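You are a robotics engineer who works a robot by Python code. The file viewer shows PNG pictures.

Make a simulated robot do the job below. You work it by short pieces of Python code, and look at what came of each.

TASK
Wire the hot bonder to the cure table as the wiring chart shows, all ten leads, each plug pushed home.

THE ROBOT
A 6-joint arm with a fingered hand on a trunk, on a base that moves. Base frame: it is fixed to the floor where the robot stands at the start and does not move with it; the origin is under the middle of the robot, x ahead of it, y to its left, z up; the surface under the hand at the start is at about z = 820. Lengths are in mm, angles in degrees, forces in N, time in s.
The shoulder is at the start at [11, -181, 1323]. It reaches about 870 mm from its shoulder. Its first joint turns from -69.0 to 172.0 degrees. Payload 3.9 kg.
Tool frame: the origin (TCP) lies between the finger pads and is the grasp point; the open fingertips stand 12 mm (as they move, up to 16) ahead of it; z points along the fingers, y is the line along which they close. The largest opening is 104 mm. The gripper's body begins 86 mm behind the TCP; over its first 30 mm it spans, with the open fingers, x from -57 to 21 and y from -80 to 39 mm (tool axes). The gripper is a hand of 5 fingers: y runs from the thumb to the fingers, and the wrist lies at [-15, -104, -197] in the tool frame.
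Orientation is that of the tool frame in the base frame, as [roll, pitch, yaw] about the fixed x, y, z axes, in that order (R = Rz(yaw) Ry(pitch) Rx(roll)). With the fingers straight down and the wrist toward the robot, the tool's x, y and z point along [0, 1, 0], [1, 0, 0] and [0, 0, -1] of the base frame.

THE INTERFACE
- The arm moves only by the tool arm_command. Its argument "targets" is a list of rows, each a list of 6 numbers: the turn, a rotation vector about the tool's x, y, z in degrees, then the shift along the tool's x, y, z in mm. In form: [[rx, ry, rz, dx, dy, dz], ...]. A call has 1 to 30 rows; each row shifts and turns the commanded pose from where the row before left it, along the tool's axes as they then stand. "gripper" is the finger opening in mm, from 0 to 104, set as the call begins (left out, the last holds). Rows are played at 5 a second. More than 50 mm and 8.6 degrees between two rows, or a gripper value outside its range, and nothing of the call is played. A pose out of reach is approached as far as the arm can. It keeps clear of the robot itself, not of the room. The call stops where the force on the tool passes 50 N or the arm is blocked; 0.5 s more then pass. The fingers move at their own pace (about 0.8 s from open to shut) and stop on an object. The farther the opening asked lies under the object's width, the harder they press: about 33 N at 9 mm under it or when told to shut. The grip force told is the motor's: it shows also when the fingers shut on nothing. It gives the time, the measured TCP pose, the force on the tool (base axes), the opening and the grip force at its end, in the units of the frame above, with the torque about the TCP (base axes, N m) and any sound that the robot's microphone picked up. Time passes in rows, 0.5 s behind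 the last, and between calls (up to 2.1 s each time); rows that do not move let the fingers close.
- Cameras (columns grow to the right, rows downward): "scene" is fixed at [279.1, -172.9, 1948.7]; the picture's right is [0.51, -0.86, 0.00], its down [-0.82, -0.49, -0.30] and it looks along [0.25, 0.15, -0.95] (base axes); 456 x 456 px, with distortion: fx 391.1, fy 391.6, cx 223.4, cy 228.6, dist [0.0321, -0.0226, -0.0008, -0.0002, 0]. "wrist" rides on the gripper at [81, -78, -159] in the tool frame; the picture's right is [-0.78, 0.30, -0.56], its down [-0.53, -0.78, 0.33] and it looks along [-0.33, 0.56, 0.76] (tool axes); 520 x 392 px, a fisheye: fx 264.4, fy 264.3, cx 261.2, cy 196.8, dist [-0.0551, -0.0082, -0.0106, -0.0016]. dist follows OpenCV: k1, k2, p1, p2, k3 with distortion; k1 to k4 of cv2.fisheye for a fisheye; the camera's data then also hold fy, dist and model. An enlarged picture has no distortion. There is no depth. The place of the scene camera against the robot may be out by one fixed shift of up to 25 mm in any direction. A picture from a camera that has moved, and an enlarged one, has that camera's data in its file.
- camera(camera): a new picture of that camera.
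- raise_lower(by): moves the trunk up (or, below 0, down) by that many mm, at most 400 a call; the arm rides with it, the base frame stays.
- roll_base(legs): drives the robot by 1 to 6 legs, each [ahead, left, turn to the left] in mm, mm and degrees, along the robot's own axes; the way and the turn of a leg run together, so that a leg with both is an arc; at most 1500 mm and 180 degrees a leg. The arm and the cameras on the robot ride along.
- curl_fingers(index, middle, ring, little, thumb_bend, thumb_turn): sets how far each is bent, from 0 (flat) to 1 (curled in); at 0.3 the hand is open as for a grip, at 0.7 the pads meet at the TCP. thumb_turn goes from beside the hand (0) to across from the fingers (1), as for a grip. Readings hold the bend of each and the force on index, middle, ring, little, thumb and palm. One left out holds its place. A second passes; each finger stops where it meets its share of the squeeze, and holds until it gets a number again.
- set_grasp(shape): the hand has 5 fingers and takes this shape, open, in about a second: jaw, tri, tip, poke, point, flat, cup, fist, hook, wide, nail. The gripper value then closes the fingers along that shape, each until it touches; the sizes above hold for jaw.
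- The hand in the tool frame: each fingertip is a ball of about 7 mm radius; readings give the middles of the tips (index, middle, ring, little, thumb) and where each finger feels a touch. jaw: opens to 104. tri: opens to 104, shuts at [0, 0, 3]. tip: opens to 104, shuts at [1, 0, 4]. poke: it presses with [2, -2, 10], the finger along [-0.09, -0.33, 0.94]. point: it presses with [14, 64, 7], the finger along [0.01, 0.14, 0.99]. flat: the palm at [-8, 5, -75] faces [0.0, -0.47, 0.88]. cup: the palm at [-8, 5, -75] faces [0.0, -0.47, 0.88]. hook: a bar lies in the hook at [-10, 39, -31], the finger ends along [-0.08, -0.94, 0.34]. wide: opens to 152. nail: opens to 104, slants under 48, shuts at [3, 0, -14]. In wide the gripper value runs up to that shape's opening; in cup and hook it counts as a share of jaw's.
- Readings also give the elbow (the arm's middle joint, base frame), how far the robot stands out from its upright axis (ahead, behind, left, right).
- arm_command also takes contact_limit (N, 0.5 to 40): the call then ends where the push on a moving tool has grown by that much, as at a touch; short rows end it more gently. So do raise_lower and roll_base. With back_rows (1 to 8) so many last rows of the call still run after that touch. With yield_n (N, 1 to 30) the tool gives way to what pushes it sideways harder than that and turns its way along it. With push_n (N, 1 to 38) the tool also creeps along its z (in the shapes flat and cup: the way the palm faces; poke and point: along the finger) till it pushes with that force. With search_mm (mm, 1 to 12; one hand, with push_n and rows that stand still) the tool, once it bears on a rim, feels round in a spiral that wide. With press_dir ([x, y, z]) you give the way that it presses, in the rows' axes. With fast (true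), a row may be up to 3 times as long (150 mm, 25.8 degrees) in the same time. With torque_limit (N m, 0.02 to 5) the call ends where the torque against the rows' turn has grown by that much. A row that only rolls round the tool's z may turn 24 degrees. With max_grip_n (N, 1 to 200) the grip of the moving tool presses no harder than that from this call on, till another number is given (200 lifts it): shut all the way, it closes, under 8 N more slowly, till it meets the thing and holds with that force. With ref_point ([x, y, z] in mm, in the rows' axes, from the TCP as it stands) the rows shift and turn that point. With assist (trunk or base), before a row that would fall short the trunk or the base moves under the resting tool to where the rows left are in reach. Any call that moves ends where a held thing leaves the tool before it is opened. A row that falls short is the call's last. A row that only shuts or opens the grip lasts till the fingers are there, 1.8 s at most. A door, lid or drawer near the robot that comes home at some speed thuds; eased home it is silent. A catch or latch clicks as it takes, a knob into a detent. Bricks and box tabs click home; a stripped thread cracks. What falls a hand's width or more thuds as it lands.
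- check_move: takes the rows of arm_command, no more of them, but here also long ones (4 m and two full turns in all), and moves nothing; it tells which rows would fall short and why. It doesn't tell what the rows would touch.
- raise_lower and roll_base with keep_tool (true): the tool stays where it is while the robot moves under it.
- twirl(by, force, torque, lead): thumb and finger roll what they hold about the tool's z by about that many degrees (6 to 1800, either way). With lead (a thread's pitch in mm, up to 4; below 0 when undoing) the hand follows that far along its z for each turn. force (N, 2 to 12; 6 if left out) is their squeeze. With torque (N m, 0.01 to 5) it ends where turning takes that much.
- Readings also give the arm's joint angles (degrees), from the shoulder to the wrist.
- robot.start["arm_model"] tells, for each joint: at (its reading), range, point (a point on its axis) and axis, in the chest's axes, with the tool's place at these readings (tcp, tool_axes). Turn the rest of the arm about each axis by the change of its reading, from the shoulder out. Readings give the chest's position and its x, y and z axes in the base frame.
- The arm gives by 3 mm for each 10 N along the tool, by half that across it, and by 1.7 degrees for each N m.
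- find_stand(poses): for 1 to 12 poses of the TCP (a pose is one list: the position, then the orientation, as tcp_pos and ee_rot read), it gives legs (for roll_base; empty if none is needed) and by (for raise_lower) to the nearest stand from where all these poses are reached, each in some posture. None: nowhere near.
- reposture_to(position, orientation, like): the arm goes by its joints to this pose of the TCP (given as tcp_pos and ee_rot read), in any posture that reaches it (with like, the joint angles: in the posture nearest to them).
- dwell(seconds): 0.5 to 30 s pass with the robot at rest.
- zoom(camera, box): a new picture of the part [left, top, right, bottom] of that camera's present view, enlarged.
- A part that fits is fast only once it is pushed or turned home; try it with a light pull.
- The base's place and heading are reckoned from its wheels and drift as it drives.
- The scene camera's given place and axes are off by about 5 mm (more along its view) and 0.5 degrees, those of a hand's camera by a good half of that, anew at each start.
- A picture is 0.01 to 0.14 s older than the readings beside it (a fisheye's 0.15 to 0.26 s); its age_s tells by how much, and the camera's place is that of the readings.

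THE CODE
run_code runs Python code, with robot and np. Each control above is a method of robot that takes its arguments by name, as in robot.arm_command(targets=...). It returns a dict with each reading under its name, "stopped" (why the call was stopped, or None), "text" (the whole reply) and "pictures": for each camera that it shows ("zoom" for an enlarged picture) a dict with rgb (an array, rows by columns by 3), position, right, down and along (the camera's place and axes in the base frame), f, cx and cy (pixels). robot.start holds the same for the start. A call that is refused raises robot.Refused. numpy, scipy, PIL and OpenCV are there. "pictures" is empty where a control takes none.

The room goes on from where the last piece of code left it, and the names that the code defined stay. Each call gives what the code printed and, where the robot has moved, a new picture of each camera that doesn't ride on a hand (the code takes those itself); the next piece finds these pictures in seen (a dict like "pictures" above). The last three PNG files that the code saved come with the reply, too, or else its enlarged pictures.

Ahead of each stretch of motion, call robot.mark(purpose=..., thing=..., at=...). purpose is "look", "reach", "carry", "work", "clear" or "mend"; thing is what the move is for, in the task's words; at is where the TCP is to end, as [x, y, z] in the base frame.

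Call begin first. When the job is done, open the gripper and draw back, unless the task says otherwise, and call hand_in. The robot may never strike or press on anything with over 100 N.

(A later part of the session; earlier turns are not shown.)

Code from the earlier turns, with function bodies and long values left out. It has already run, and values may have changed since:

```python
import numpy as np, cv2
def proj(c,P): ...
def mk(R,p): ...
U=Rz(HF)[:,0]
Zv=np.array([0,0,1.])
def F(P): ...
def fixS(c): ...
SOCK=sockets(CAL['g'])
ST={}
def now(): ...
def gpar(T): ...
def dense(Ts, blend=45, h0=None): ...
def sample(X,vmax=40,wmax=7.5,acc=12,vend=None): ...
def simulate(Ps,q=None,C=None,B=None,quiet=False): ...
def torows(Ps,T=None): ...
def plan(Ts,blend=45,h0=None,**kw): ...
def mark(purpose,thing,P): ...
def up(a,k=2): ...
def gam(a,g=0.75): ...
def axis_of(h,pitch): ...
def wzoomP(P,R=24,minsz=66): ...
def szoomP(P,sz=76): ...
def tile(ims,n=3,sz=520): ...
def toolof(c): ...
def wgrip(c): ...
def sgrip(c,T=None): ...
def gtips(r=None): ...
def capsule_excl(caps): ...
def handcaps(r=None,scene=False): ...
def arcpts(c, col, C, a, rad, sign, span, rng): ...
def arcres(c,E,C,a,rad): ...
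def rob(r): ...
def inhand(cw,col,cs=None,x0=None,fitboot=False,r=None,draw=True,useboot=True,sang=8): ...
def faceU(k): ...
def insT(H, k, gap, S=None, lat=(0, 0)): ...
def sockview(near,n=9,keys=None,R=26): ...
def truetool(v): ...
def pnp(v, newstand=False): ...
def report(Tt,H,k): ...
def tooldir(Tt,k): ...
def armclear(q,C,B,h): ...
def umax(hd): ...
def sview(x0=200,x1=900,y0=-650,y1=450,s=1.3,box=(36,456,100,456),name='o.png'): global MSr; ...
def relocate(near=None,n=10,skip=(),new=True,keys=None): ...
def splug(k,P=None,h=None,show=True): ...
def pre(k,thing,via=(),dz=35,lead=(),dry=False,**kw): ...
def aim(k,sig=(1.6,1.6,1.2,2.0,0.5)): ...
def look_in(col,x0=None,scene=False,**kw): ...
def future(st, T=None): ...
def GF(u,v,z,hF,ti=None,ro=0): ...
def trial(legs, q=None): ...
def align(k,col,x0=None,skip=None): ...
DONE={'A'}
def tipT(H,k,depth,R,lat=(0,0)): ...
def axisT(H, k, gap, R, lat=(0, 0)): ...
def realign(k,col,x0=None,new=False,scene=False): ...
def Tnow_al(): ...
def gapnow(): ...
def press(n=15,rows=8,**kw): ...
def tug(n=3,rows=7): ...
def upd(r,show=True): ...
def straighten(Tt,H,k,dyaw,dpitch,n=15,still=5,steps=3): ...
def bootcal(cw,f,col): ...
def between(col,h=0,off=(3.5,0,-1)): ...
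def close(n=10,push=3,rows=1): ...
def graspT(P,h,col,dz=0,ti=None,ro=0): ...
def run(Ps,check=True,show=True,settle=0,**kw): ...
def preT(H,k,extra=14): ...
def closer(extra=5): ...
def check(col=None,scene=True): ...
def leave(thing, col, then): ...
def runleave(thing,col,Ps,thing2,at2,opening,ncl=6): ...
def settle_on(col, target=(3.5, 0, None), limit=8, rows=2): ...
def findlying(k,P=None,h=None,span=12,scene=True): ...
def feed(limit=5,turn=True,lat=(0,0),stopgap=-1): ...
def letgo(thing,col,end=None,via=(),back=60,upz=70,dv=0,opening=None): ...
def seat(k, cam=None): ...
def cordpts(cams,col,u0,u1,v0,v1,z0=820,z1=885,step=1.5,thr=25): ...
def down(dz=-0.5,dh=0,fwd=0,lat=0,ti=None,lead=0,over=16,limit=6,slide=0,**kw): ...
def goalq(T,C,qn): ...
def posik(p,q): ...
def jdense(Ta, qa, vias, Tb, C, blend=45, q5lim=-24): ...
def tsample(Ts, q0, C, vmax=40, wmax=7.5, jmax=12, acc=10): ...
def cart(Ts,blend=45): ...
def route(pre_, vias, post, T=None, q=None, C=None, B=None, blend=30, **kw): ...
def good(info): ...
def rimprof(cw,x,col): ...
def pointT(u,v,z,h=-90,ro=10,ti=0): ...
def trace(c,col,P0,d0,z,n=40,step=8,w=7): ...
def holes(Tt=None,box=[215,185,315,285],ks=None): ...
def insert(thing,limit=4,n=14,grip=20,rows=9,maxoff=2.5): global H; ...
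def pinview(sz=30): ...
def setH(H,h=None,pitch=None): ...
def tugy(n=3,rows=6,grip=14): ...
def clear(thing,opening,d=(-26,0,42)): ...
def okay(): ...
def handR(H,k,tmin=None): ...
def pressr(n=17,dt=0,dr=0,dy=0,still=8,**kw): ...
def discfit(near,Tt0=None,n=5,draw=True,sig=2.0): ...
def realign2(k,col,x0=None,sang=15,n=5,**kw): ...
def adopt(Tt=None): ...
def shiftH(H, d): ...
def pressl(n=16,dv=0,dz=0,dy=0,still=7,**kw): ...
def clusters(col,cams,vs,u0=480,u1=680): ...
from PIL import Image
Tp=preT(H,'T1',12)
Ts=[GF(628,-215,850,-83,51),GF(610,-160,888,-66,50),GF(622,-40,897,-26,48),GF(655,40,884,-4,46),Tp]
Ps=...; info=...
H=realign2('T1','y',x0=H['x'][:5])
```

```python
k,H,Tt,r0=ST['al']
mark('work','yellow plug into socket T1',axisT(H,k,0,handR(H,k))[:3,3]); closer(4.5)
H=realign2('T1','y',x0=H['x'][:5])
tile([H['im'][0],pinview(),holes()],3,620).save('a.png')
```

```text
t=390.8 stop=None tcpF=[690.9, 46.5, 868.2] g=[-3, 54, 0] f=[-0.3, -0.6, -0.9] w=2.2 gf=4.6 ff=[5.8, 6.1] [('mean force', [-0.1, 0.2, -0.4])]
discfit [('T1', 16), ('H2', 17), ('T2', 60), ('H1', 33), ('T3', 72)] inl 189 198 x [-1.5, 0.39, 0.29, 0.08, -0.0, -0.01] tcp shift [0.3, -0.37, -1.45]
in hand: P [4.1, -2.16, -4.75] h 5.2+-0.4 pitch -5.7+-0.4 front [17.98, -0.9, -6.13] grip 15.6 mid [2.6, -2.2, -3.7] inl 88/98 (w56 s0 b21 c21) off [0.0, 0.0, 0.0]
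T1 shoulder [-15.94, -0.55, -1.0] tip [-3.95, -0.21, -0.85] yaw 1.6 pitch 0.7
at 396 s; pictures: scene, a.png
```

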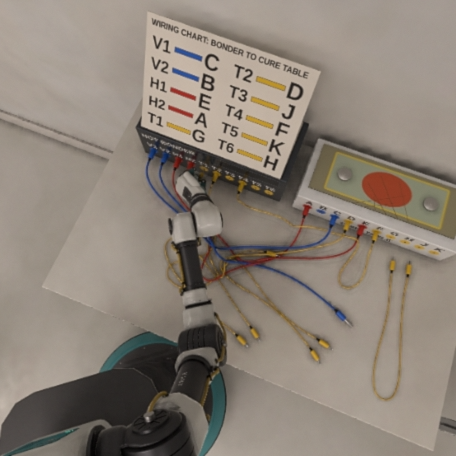

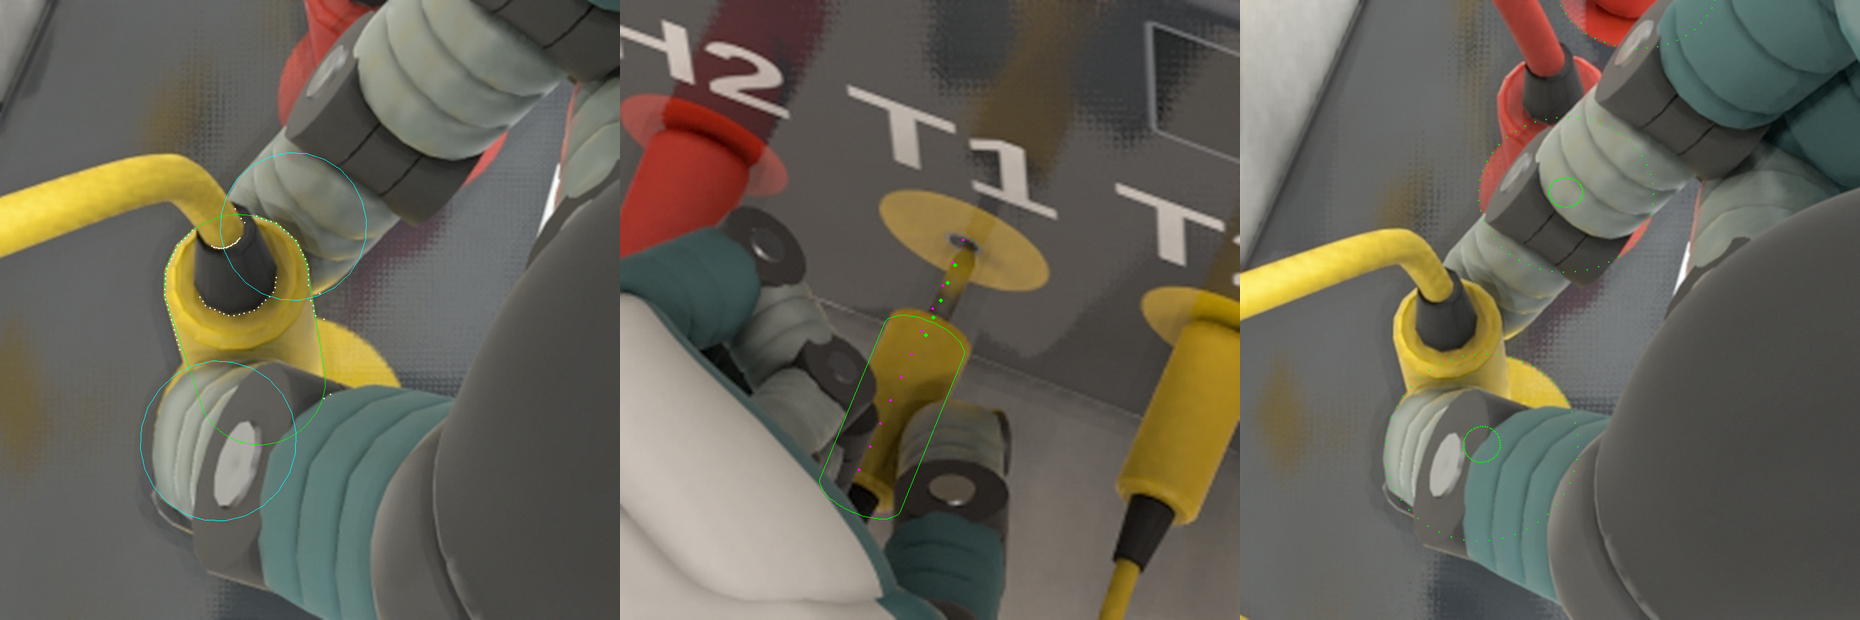

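```python
g=feed(limit=4)
ims=[pinview()]
if g<10.0:
    r=press(14,9,max_grip_n=20); ims.append(pinview())
tile(ims,2,700).save('a.png')
```

```text
t=399.7 stop=stopped in row 6: the force on the tool changed by as much as was asked; th tcpF=[696.4, 45.5, 869.6] g=[-4, 53, 0] f=[1.6, -1.4, -0.8] w=2.6 gf=8.6 ff=[8.9, 9.5] 
gap by the hand 10.5  pinch off axis -2.0 0.2
at 400 s; pictures: scene, a.png
```

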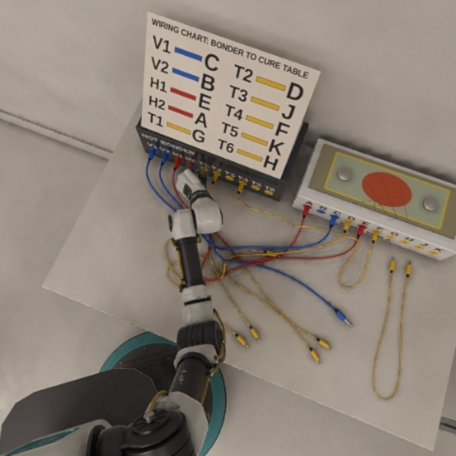

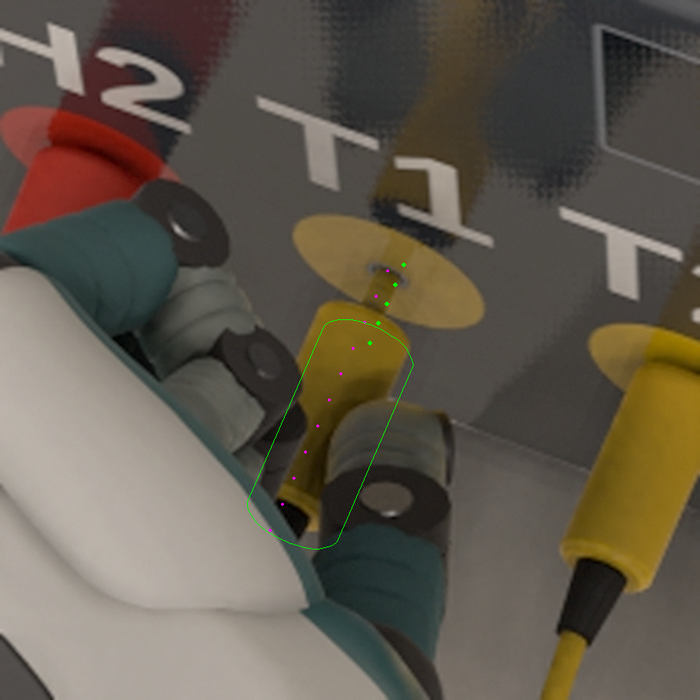

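```python
H=realign2('T1','y',x0=H['x'][:5])
tile([H['im'][0],pinview(),up(gam(szoomP(SOCK['T1']-5*U,16)['rgb']))],3,620).save('a.png')
```

```text
discfit [('T1', 28), ('H2', 14), ('T2', 59), ('H1', 39), ('T3', 72)] inl 205 212 x [-0.57, -0.6, 0.15, 0.08, 0.06, 0.06] tcp shift [-0.31, 0.69, -0.62]
in hand: P [4.6, -1.62, -5.12] h 6.4+-0.5 pitch -5.2+-0.5 front [18.45, -0.06, -6.4] grip 16.0 mid [2.8, -1.8, -2.8] inl 87/92 (w50 s0 b21 c21) off [0.0, 0.0, 0.0]
T1 shoulder [-8.84, 0.43, -0.79] tip [3.15, 0.86, -0.7] yaw 2.1 pitch 0.4
at 400 s; pictures: a.png
```

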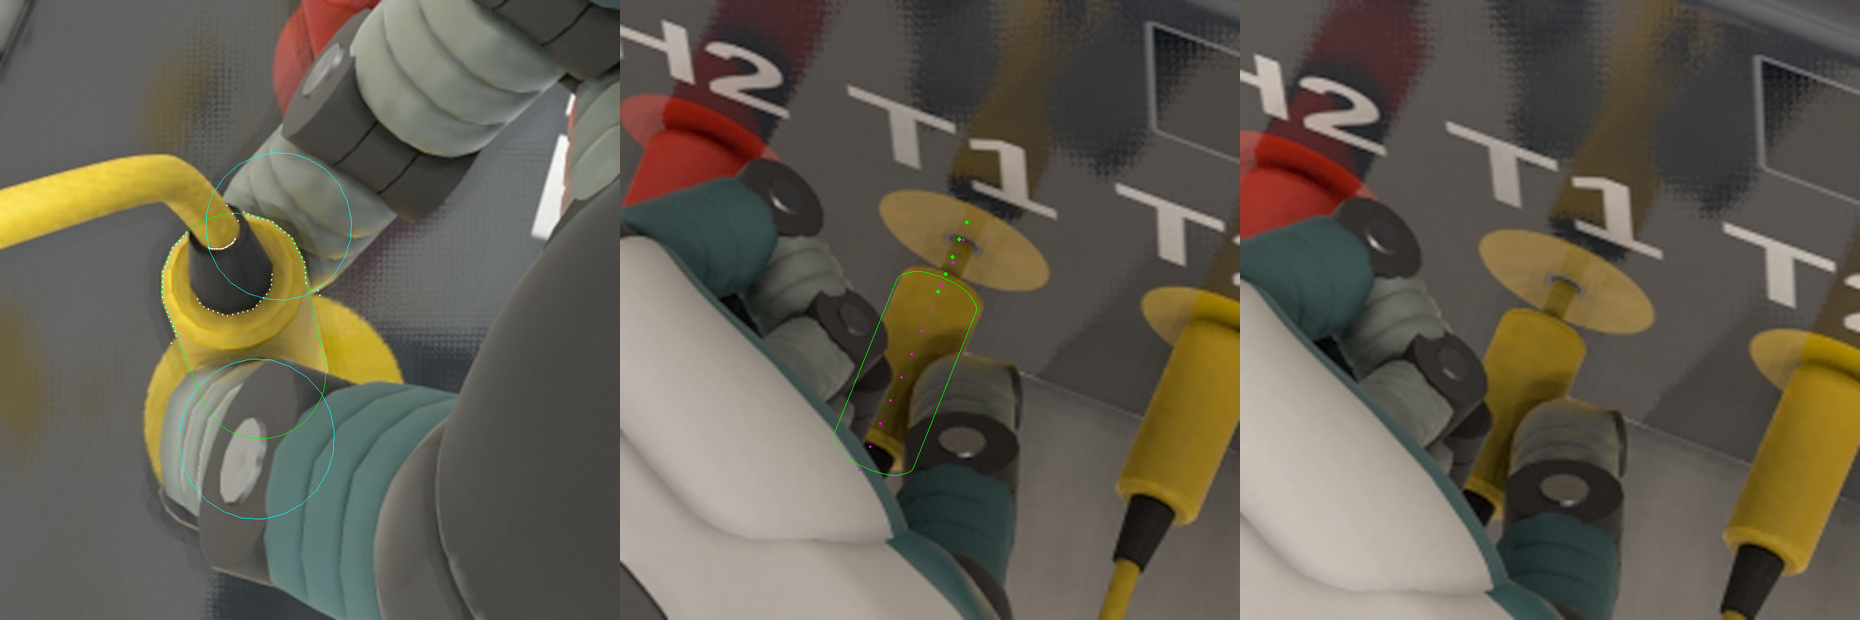

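```python
r=press(14,9,max_grip_n=20); print(r.get('touch'), r['text'][-300:])
tile([pinview(),up(gam(szoomP(SOCK['T1']-5*U,16)['rgb']))],2,700).save('a.png')
```

```text
t=401.6 stop=None tcpF=[701.7, 48.2, 868.9] g=[-4, 52, 0] f=[-13.6, 1.4, 2.4] w=2.4 gf=20.2 ff=[23.4, 22.9] [('mean force', [-9.7, -0.1, 1.5])]
gap by the hand 3.5  pinch off axis 2.6 -1.6
[[0.7, 3.8, 4.0], None, None, None, [0.0, -8.5, 3.5]] tool's z of: [20.0, -100.0]
trunk travel left (down, up): [-425.0, 32.0]
robot x, y, heading: [-21.1, -44.5, 45.9]
stands out: [649.0, 321.0, 284.0, 406.0]
chest position: [-41.5, -64.5, 1321.6]
chest axes: [[0.6998, 0.7144, -0.0024], [-0.7144, 0.6998, 0.0011], [0.0025, 0.0009, 1.0]]
stops so far: 1
at 402 s; pictures: scene, a.png
```

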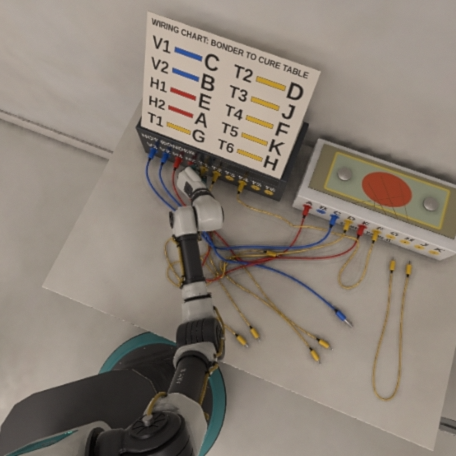

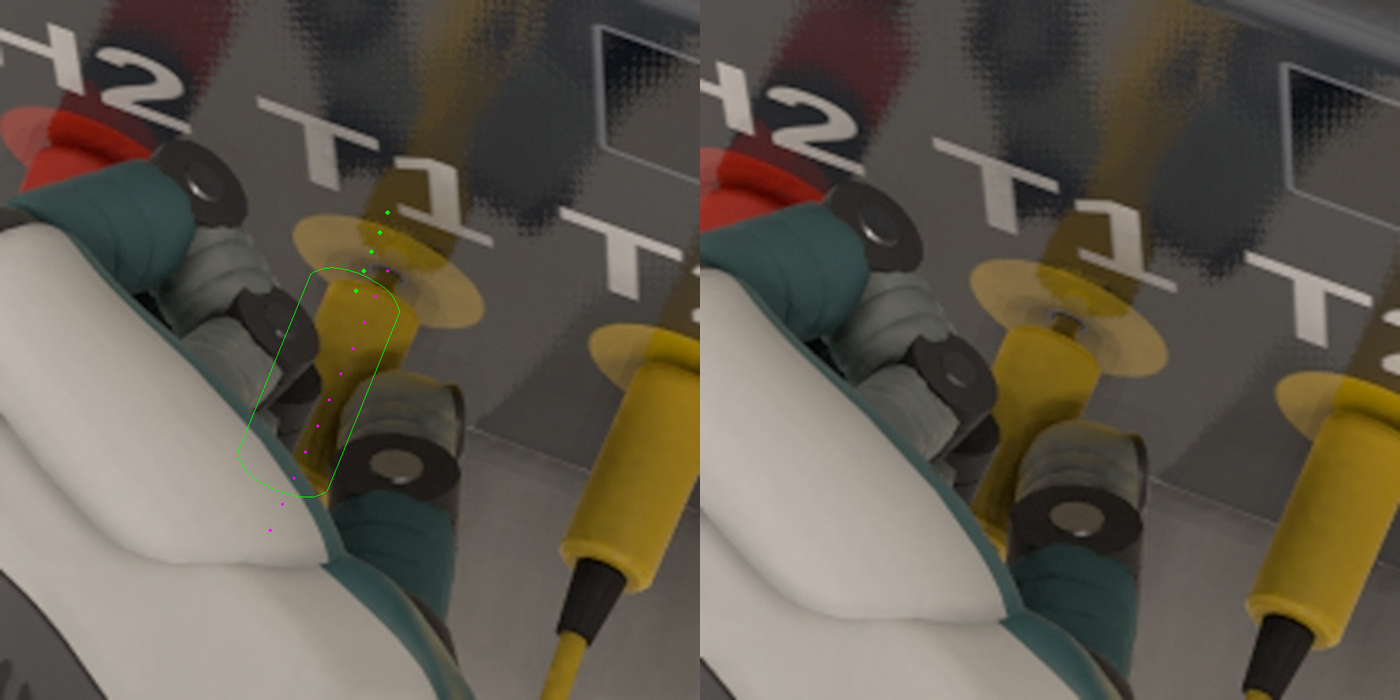

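```python
r=press(17,7,max_grip_n=24); print(r.get('touch'), r.get('sound'))
tile([pinview(),up(gam(szoomP(SOCK['T1']-5*U,16)['rgb']))],2,700).save('a.png')
```

```text
t=403.2 stop=None tcpF=[706.3, 47.2, 868.5] g=[-4, 52, 0] f=[-13.6, -0.7, 2.8] w=2.2 gf=24.0 ff=[26.8, 27.2] [('mean force', [-13.2, 0.2, 2.5]), ('heard', 'snap')]
gap by the hand -1.1  pinch off axis 1.6 -2.0
[[1.7, 4.6, 4.5], None, None, None, [0.0, -7.1, 3.3]] None
at 403 s; pictures: scene, a.png
```

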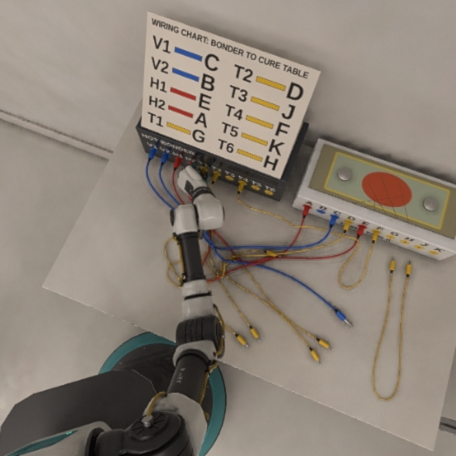

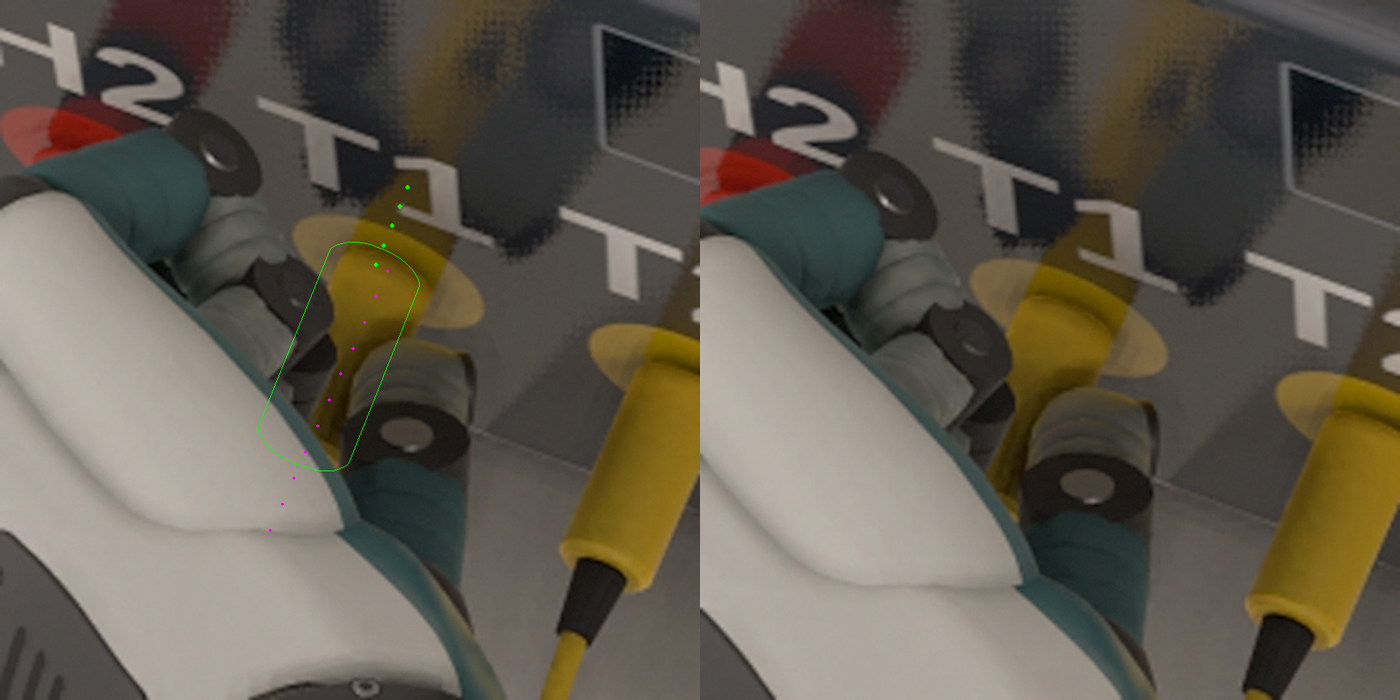

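```python
r=tugy(); 
tile([pinview(),up(gam(szoomP(SOCK['T1']-5*U,16)['rgb']))],2,700).save('a.png')
```

```text
t=404.6 stop=None tcpF=[704.6, 46.6, 868.5] g=[-4, 53, 0] f=[5.6, -0.9, 0.4] w=2.0 gf=14.3 ff=[13.2, 13.9] [('mean force', [1.3, 0.1, 0.6])]
gap by the hand 0.6  pinch off axis 0.9 -2.0
at 405 s; pictures: scene, a.png
```

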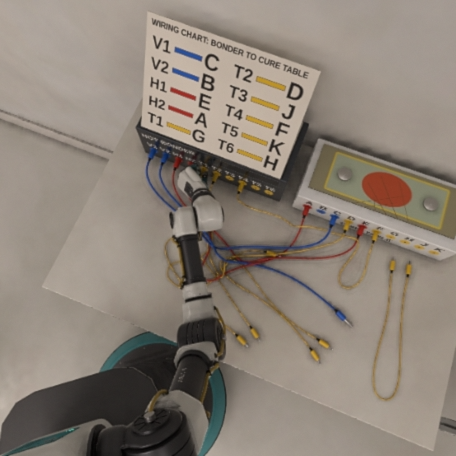

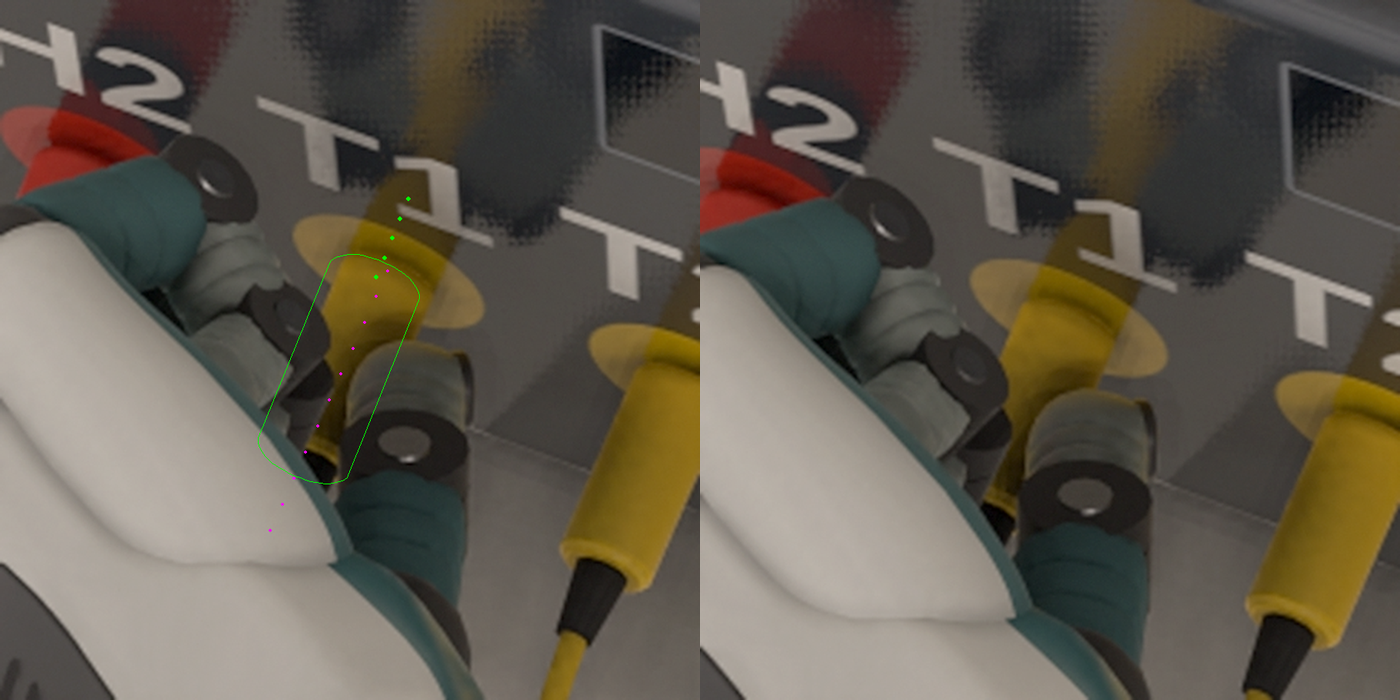

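```python
DONE.add('T1'); r=clear('yellow plug in T1',23)
sview()
ims=[up(gam(szoomP(SOCK[k]-10*U,16)['rgb'])) for k in ('H1','T2','A','E')]
tile(ims,2,700).save('a.png')
```

```text
t=408.2 stop=None tcpF=[674.4, 46.6, 910.9] g=[-4, 53, 0] f=[0.4, 0.1, 0.5] w=22.5 gf=0.1 ff=[0.0, 0.1]
at 408 s; pictures: scene, o.png, a.png
```

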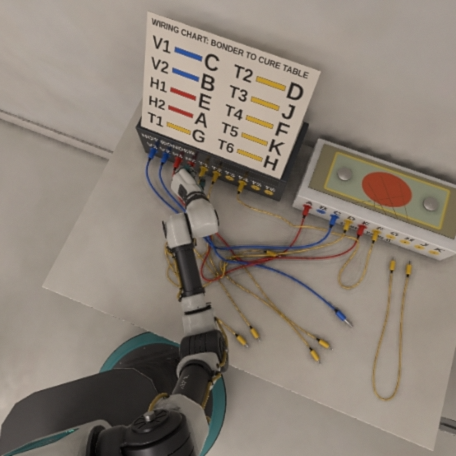

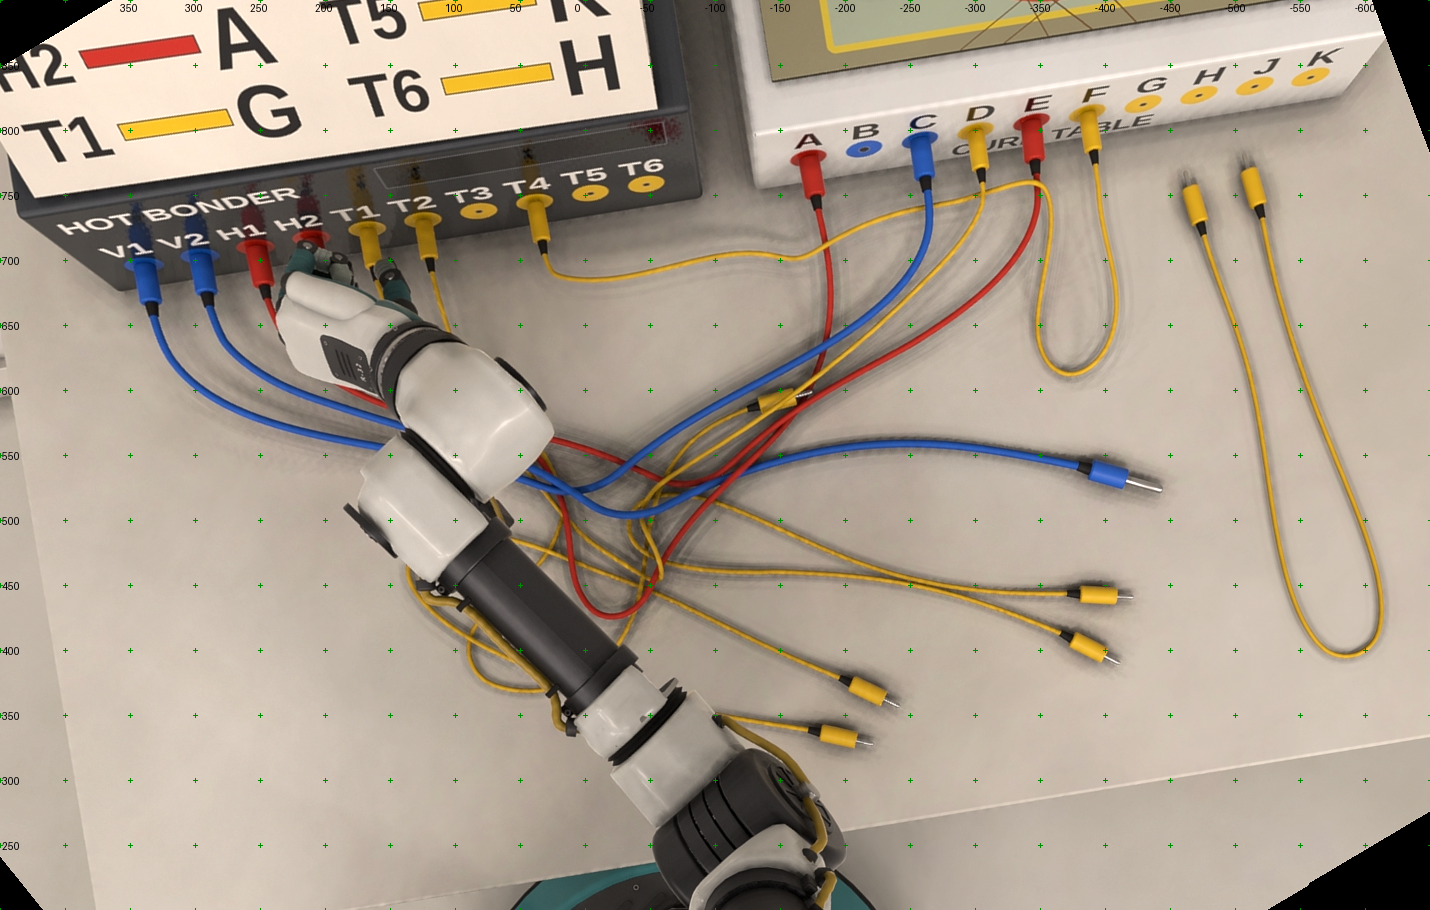

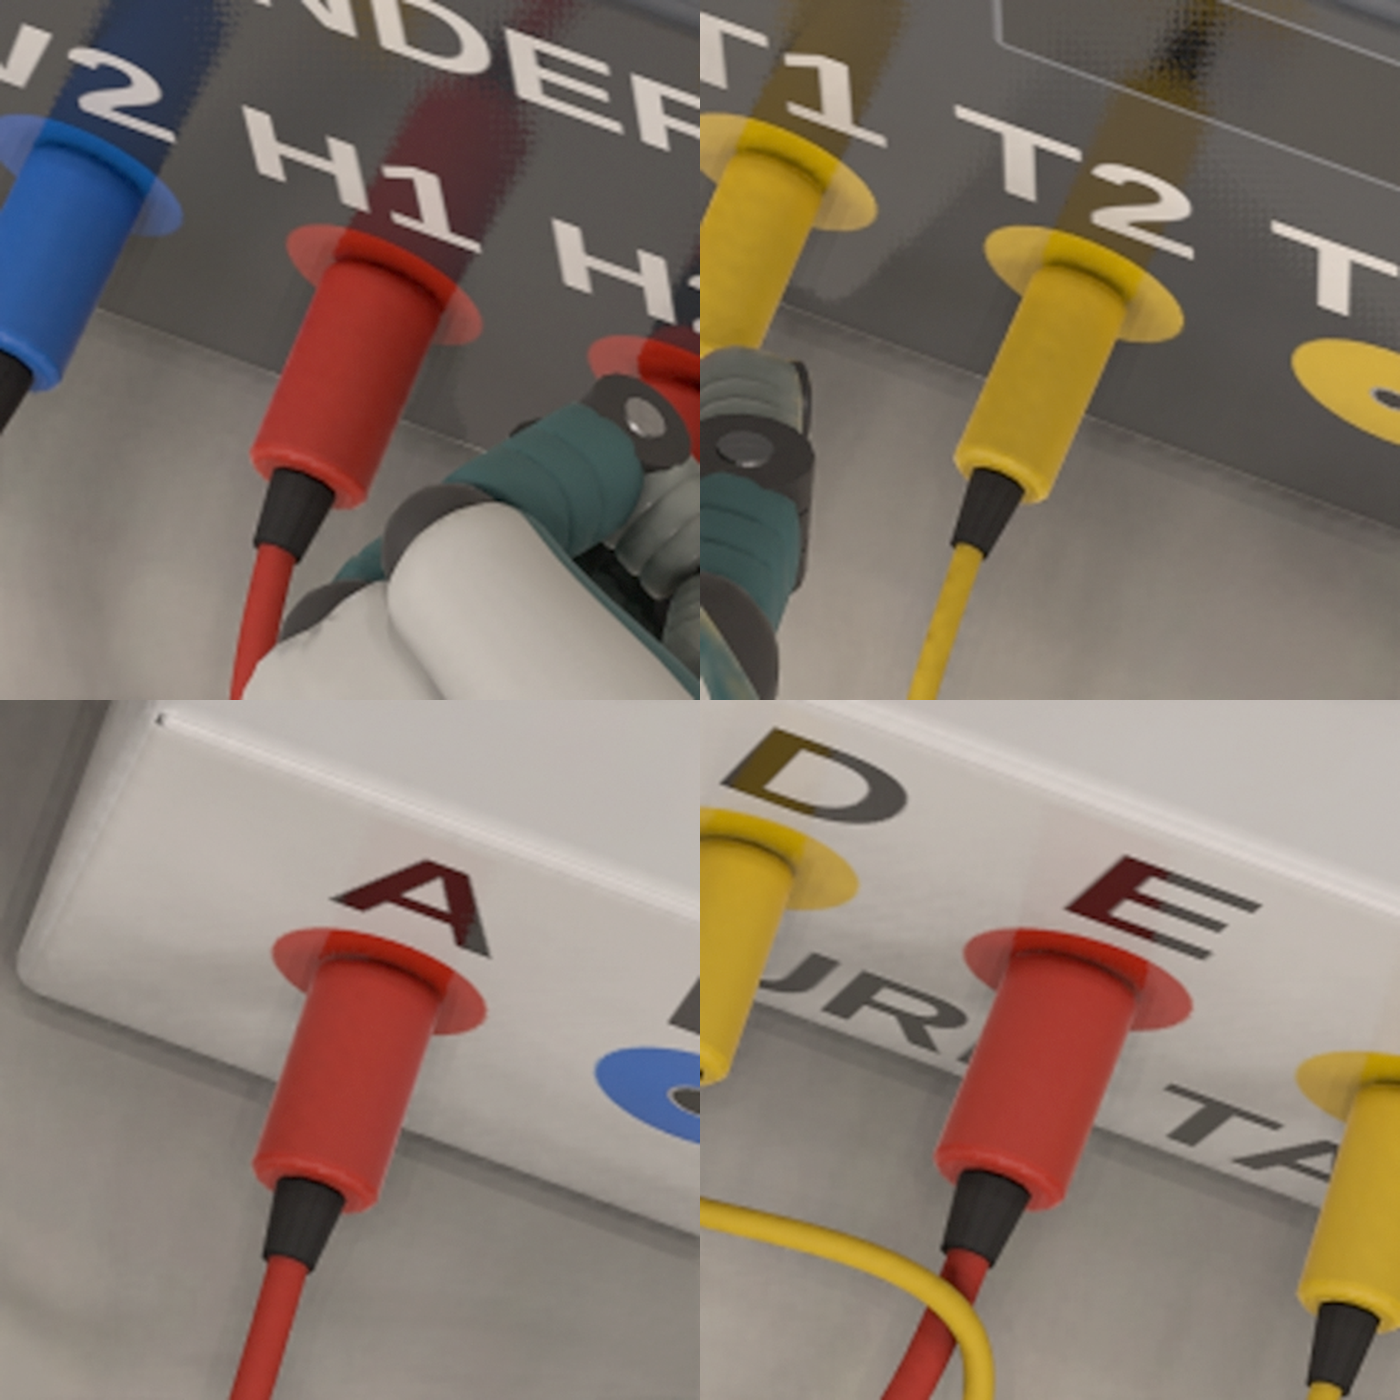

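```python
ims=[]
for k in ('V1','V2','H1','H2','T1','T2'):
    acc=[]
    for i in range(4):
        c=fixS(szoomP(SOCK[k]-3*U,16)); acc.append(c['rgb'].astype(float))
    a=np.mean(acc,0).astype(np.uint8); q=proj(c,SOCK[k][None])[0]; x,y=int(q[0]),int(q[1])
    ims.append(Image.fromarray(gam(a[y-60:y+70,x-70:x+60])).resize((520,520),Image.BICUBIC))
tile(ims,3,520).save('a.png')
c=robot.camera(camera='wrist')['pictures']['wrist']; up(gam(c['rgb'])).save('w.png')
up(gam(wzoomP(SOCK['H2']-12*U,R=45)['rgb']),2).save('b.png')
```

```text
at 408 s; pictures: a.png, w.png, b.png
```

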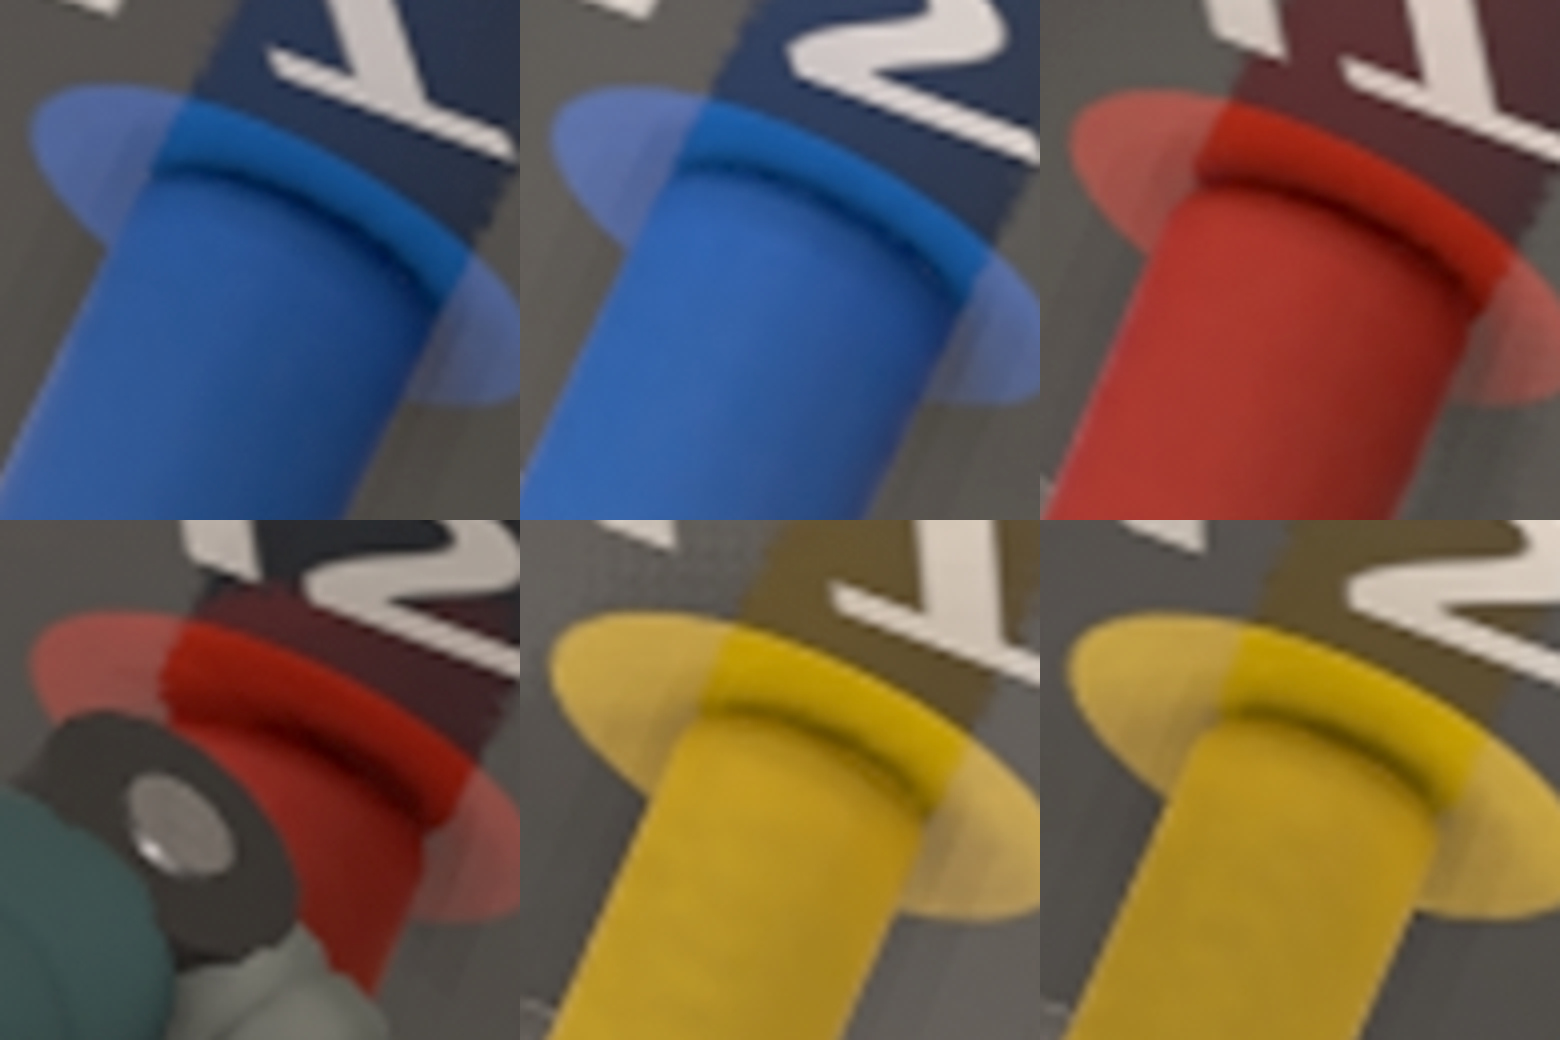

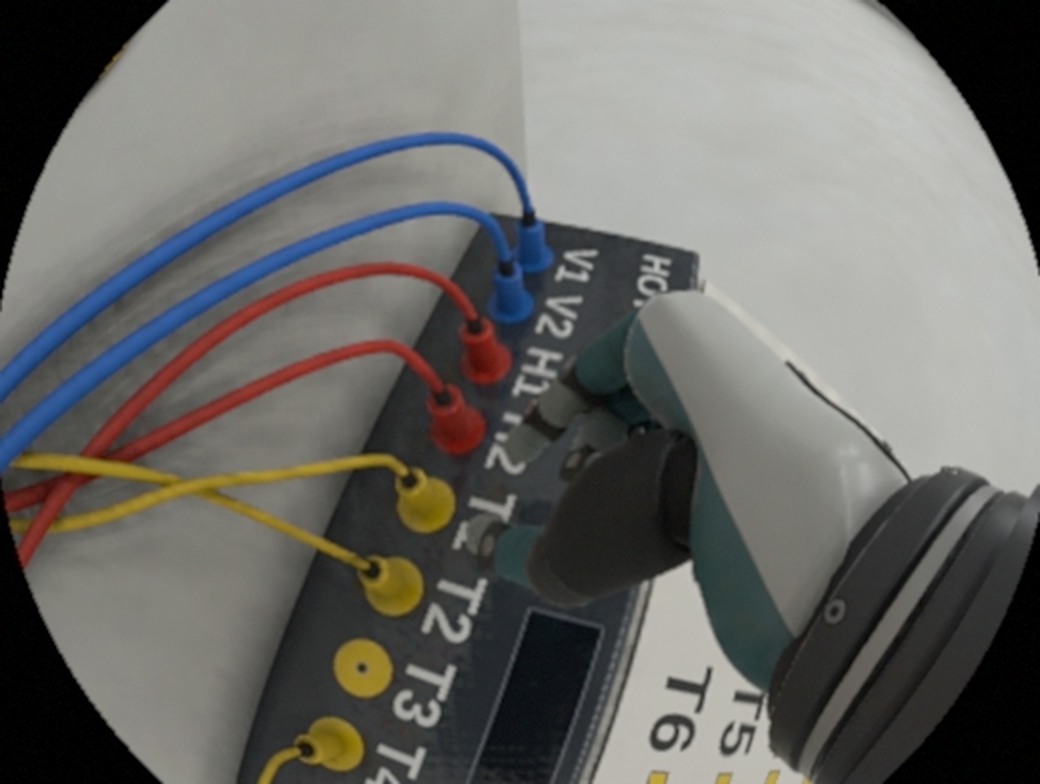

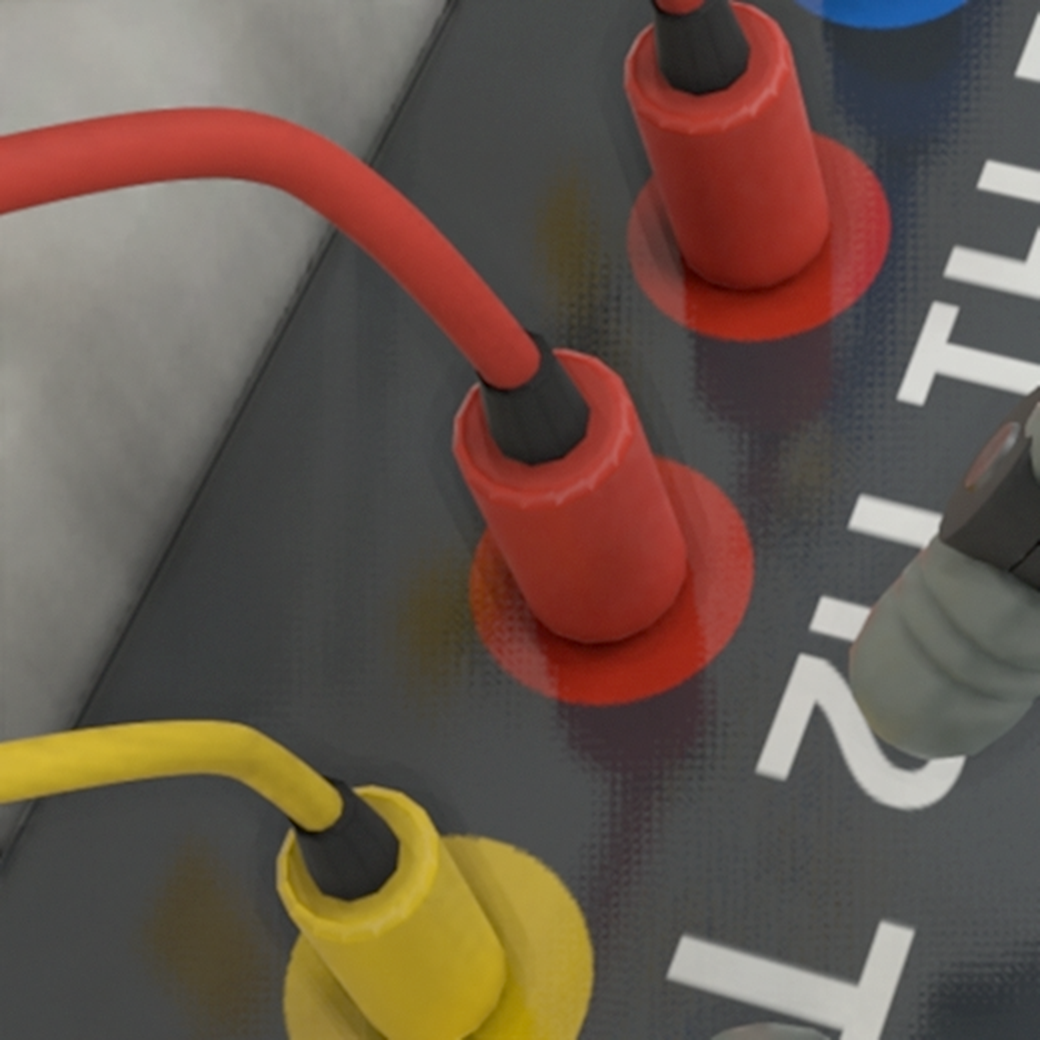

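```python
Tt=discfit(SOCK['H2'],n=6)
Hn=dict(H); Hn['col']='r'; Hn['h']=0; Hn['pitch']=-4; Hn['a']=axis_of(0,-4); Hn['P']=np.array([5.0,-1.3,-4.2]); Hn['front']=Hn['P']+Hn['a']*14; Hn['R']=7.9; Hn['x']=np.r_[Hn['P'],0,-4]
ST['al']=('H2',Hn,Tt,ST['r'])
R_=handR(Hn,'H2'); Tg=axisT(Hn,'H2',1.5,R_); print(F(Tg[:3,3]),gpar(Tg))
Ps=sample(dense([Tt,mk(R_,Tg[:3,3]-14*U+32*Zv),mk(R_,Tg[:3,3]-4*U+12*Zv),Tg],blend=14),vmax=16,acc=7); info=simulate(Ps); assert good(info)
mark('reach','red plug in H2',Tg[:3,3])
r=upd(robot.arm_command(targets=torows(Ps,Tt),gripper=26,contact_limit=6))
tile([up(gam(wzoomP(SOCK['H2']-20*U,R=40)['rgb'])),up(gam(szoomP(SOCK['H2']-10*U,16)['rgb']))],2,700).save('a.png')
```

```text
discfit [('H2', 55), ('H1', 55), ('T1', 57), ('V2', 54), ('T2', 57), ('V1', 42)] inl 314 320 x [-2.0, -0.75, 2.15, 0.05, 0.07, -0.0] tcp shift [1.28, 1.3, -2.32]
[703.8  88.2 869.1] [10.2 51.   0. ]
sim n=7 err 0.0 dq 4 col 44 tb 110 bx 51 |q5| 34 jm [82, 36, 60, 131, 76, 83] end [27, 13, 64, 33, -34, -89]
t=411.7 stop=None tcpF=[702.8, 87.2, 870.5] g=[1, 51, 0] f=[0.5, -0.4, 1.3] w=24.1 gf=0.1 ff=[0.0, 0.1]
at 412 s; pictures: scene, a.png
```

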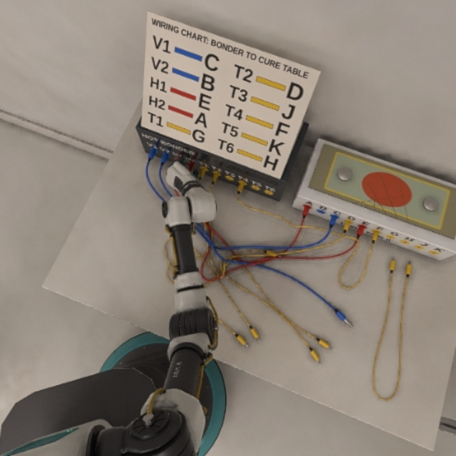

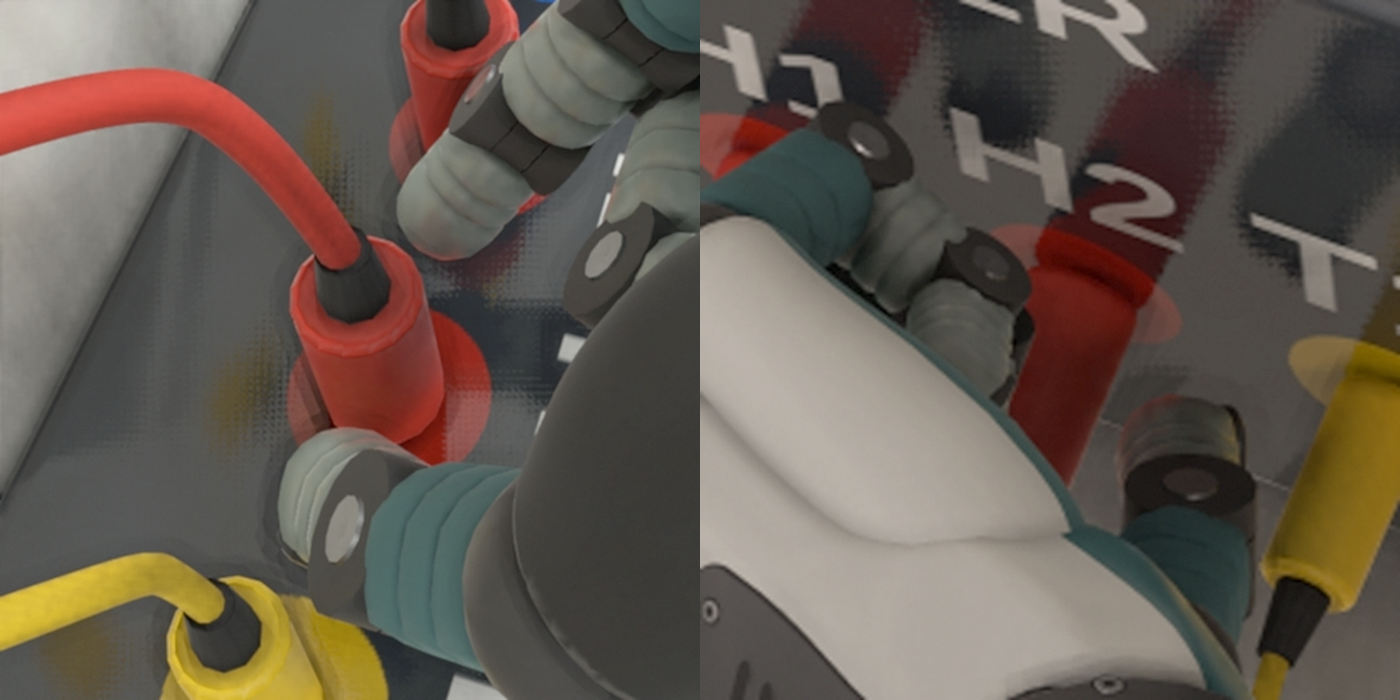

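```python
mark('work','red plug in H2, press home',now()[:3,3]+2*U)
r=upd(robot.arm_command(targets=[[0]*6],gripper=0,max_grip_n=24))
r=press(17,9,max_grip_n=26)
tile([up(gam(wzoomP(SOCK['H2']-20*U,R=40)['rgb'])),up(gam(szoomP(SOCK['H2']-10*U,16)['rgb']))],2,700).save('a.png')
```

```text
t=413.1 stop=None tcpF=[705.1, 88.6, 875.5] g=[1, 51, 0] f=[0.6, 1.6, 5.3] w=7.2 gf=5.1 ff=[0.0, 0.1] [('mean force', [-0.1, 0.5, 1.4])]
t=415.1 stop=None tcpF=[714.0, 87.0, 877.2] g=[1, 51, 0] f=[-16.5, -2.3, 10.0] w=7.4 gf=5.3 ff=[4.6, 20.5] [('mean force', [-8.7, -0.2, 6.8])]
gap by the hand -10.4  pinch off axis -0.1 6.8
at 415 s; pictures: scene, a.png
```

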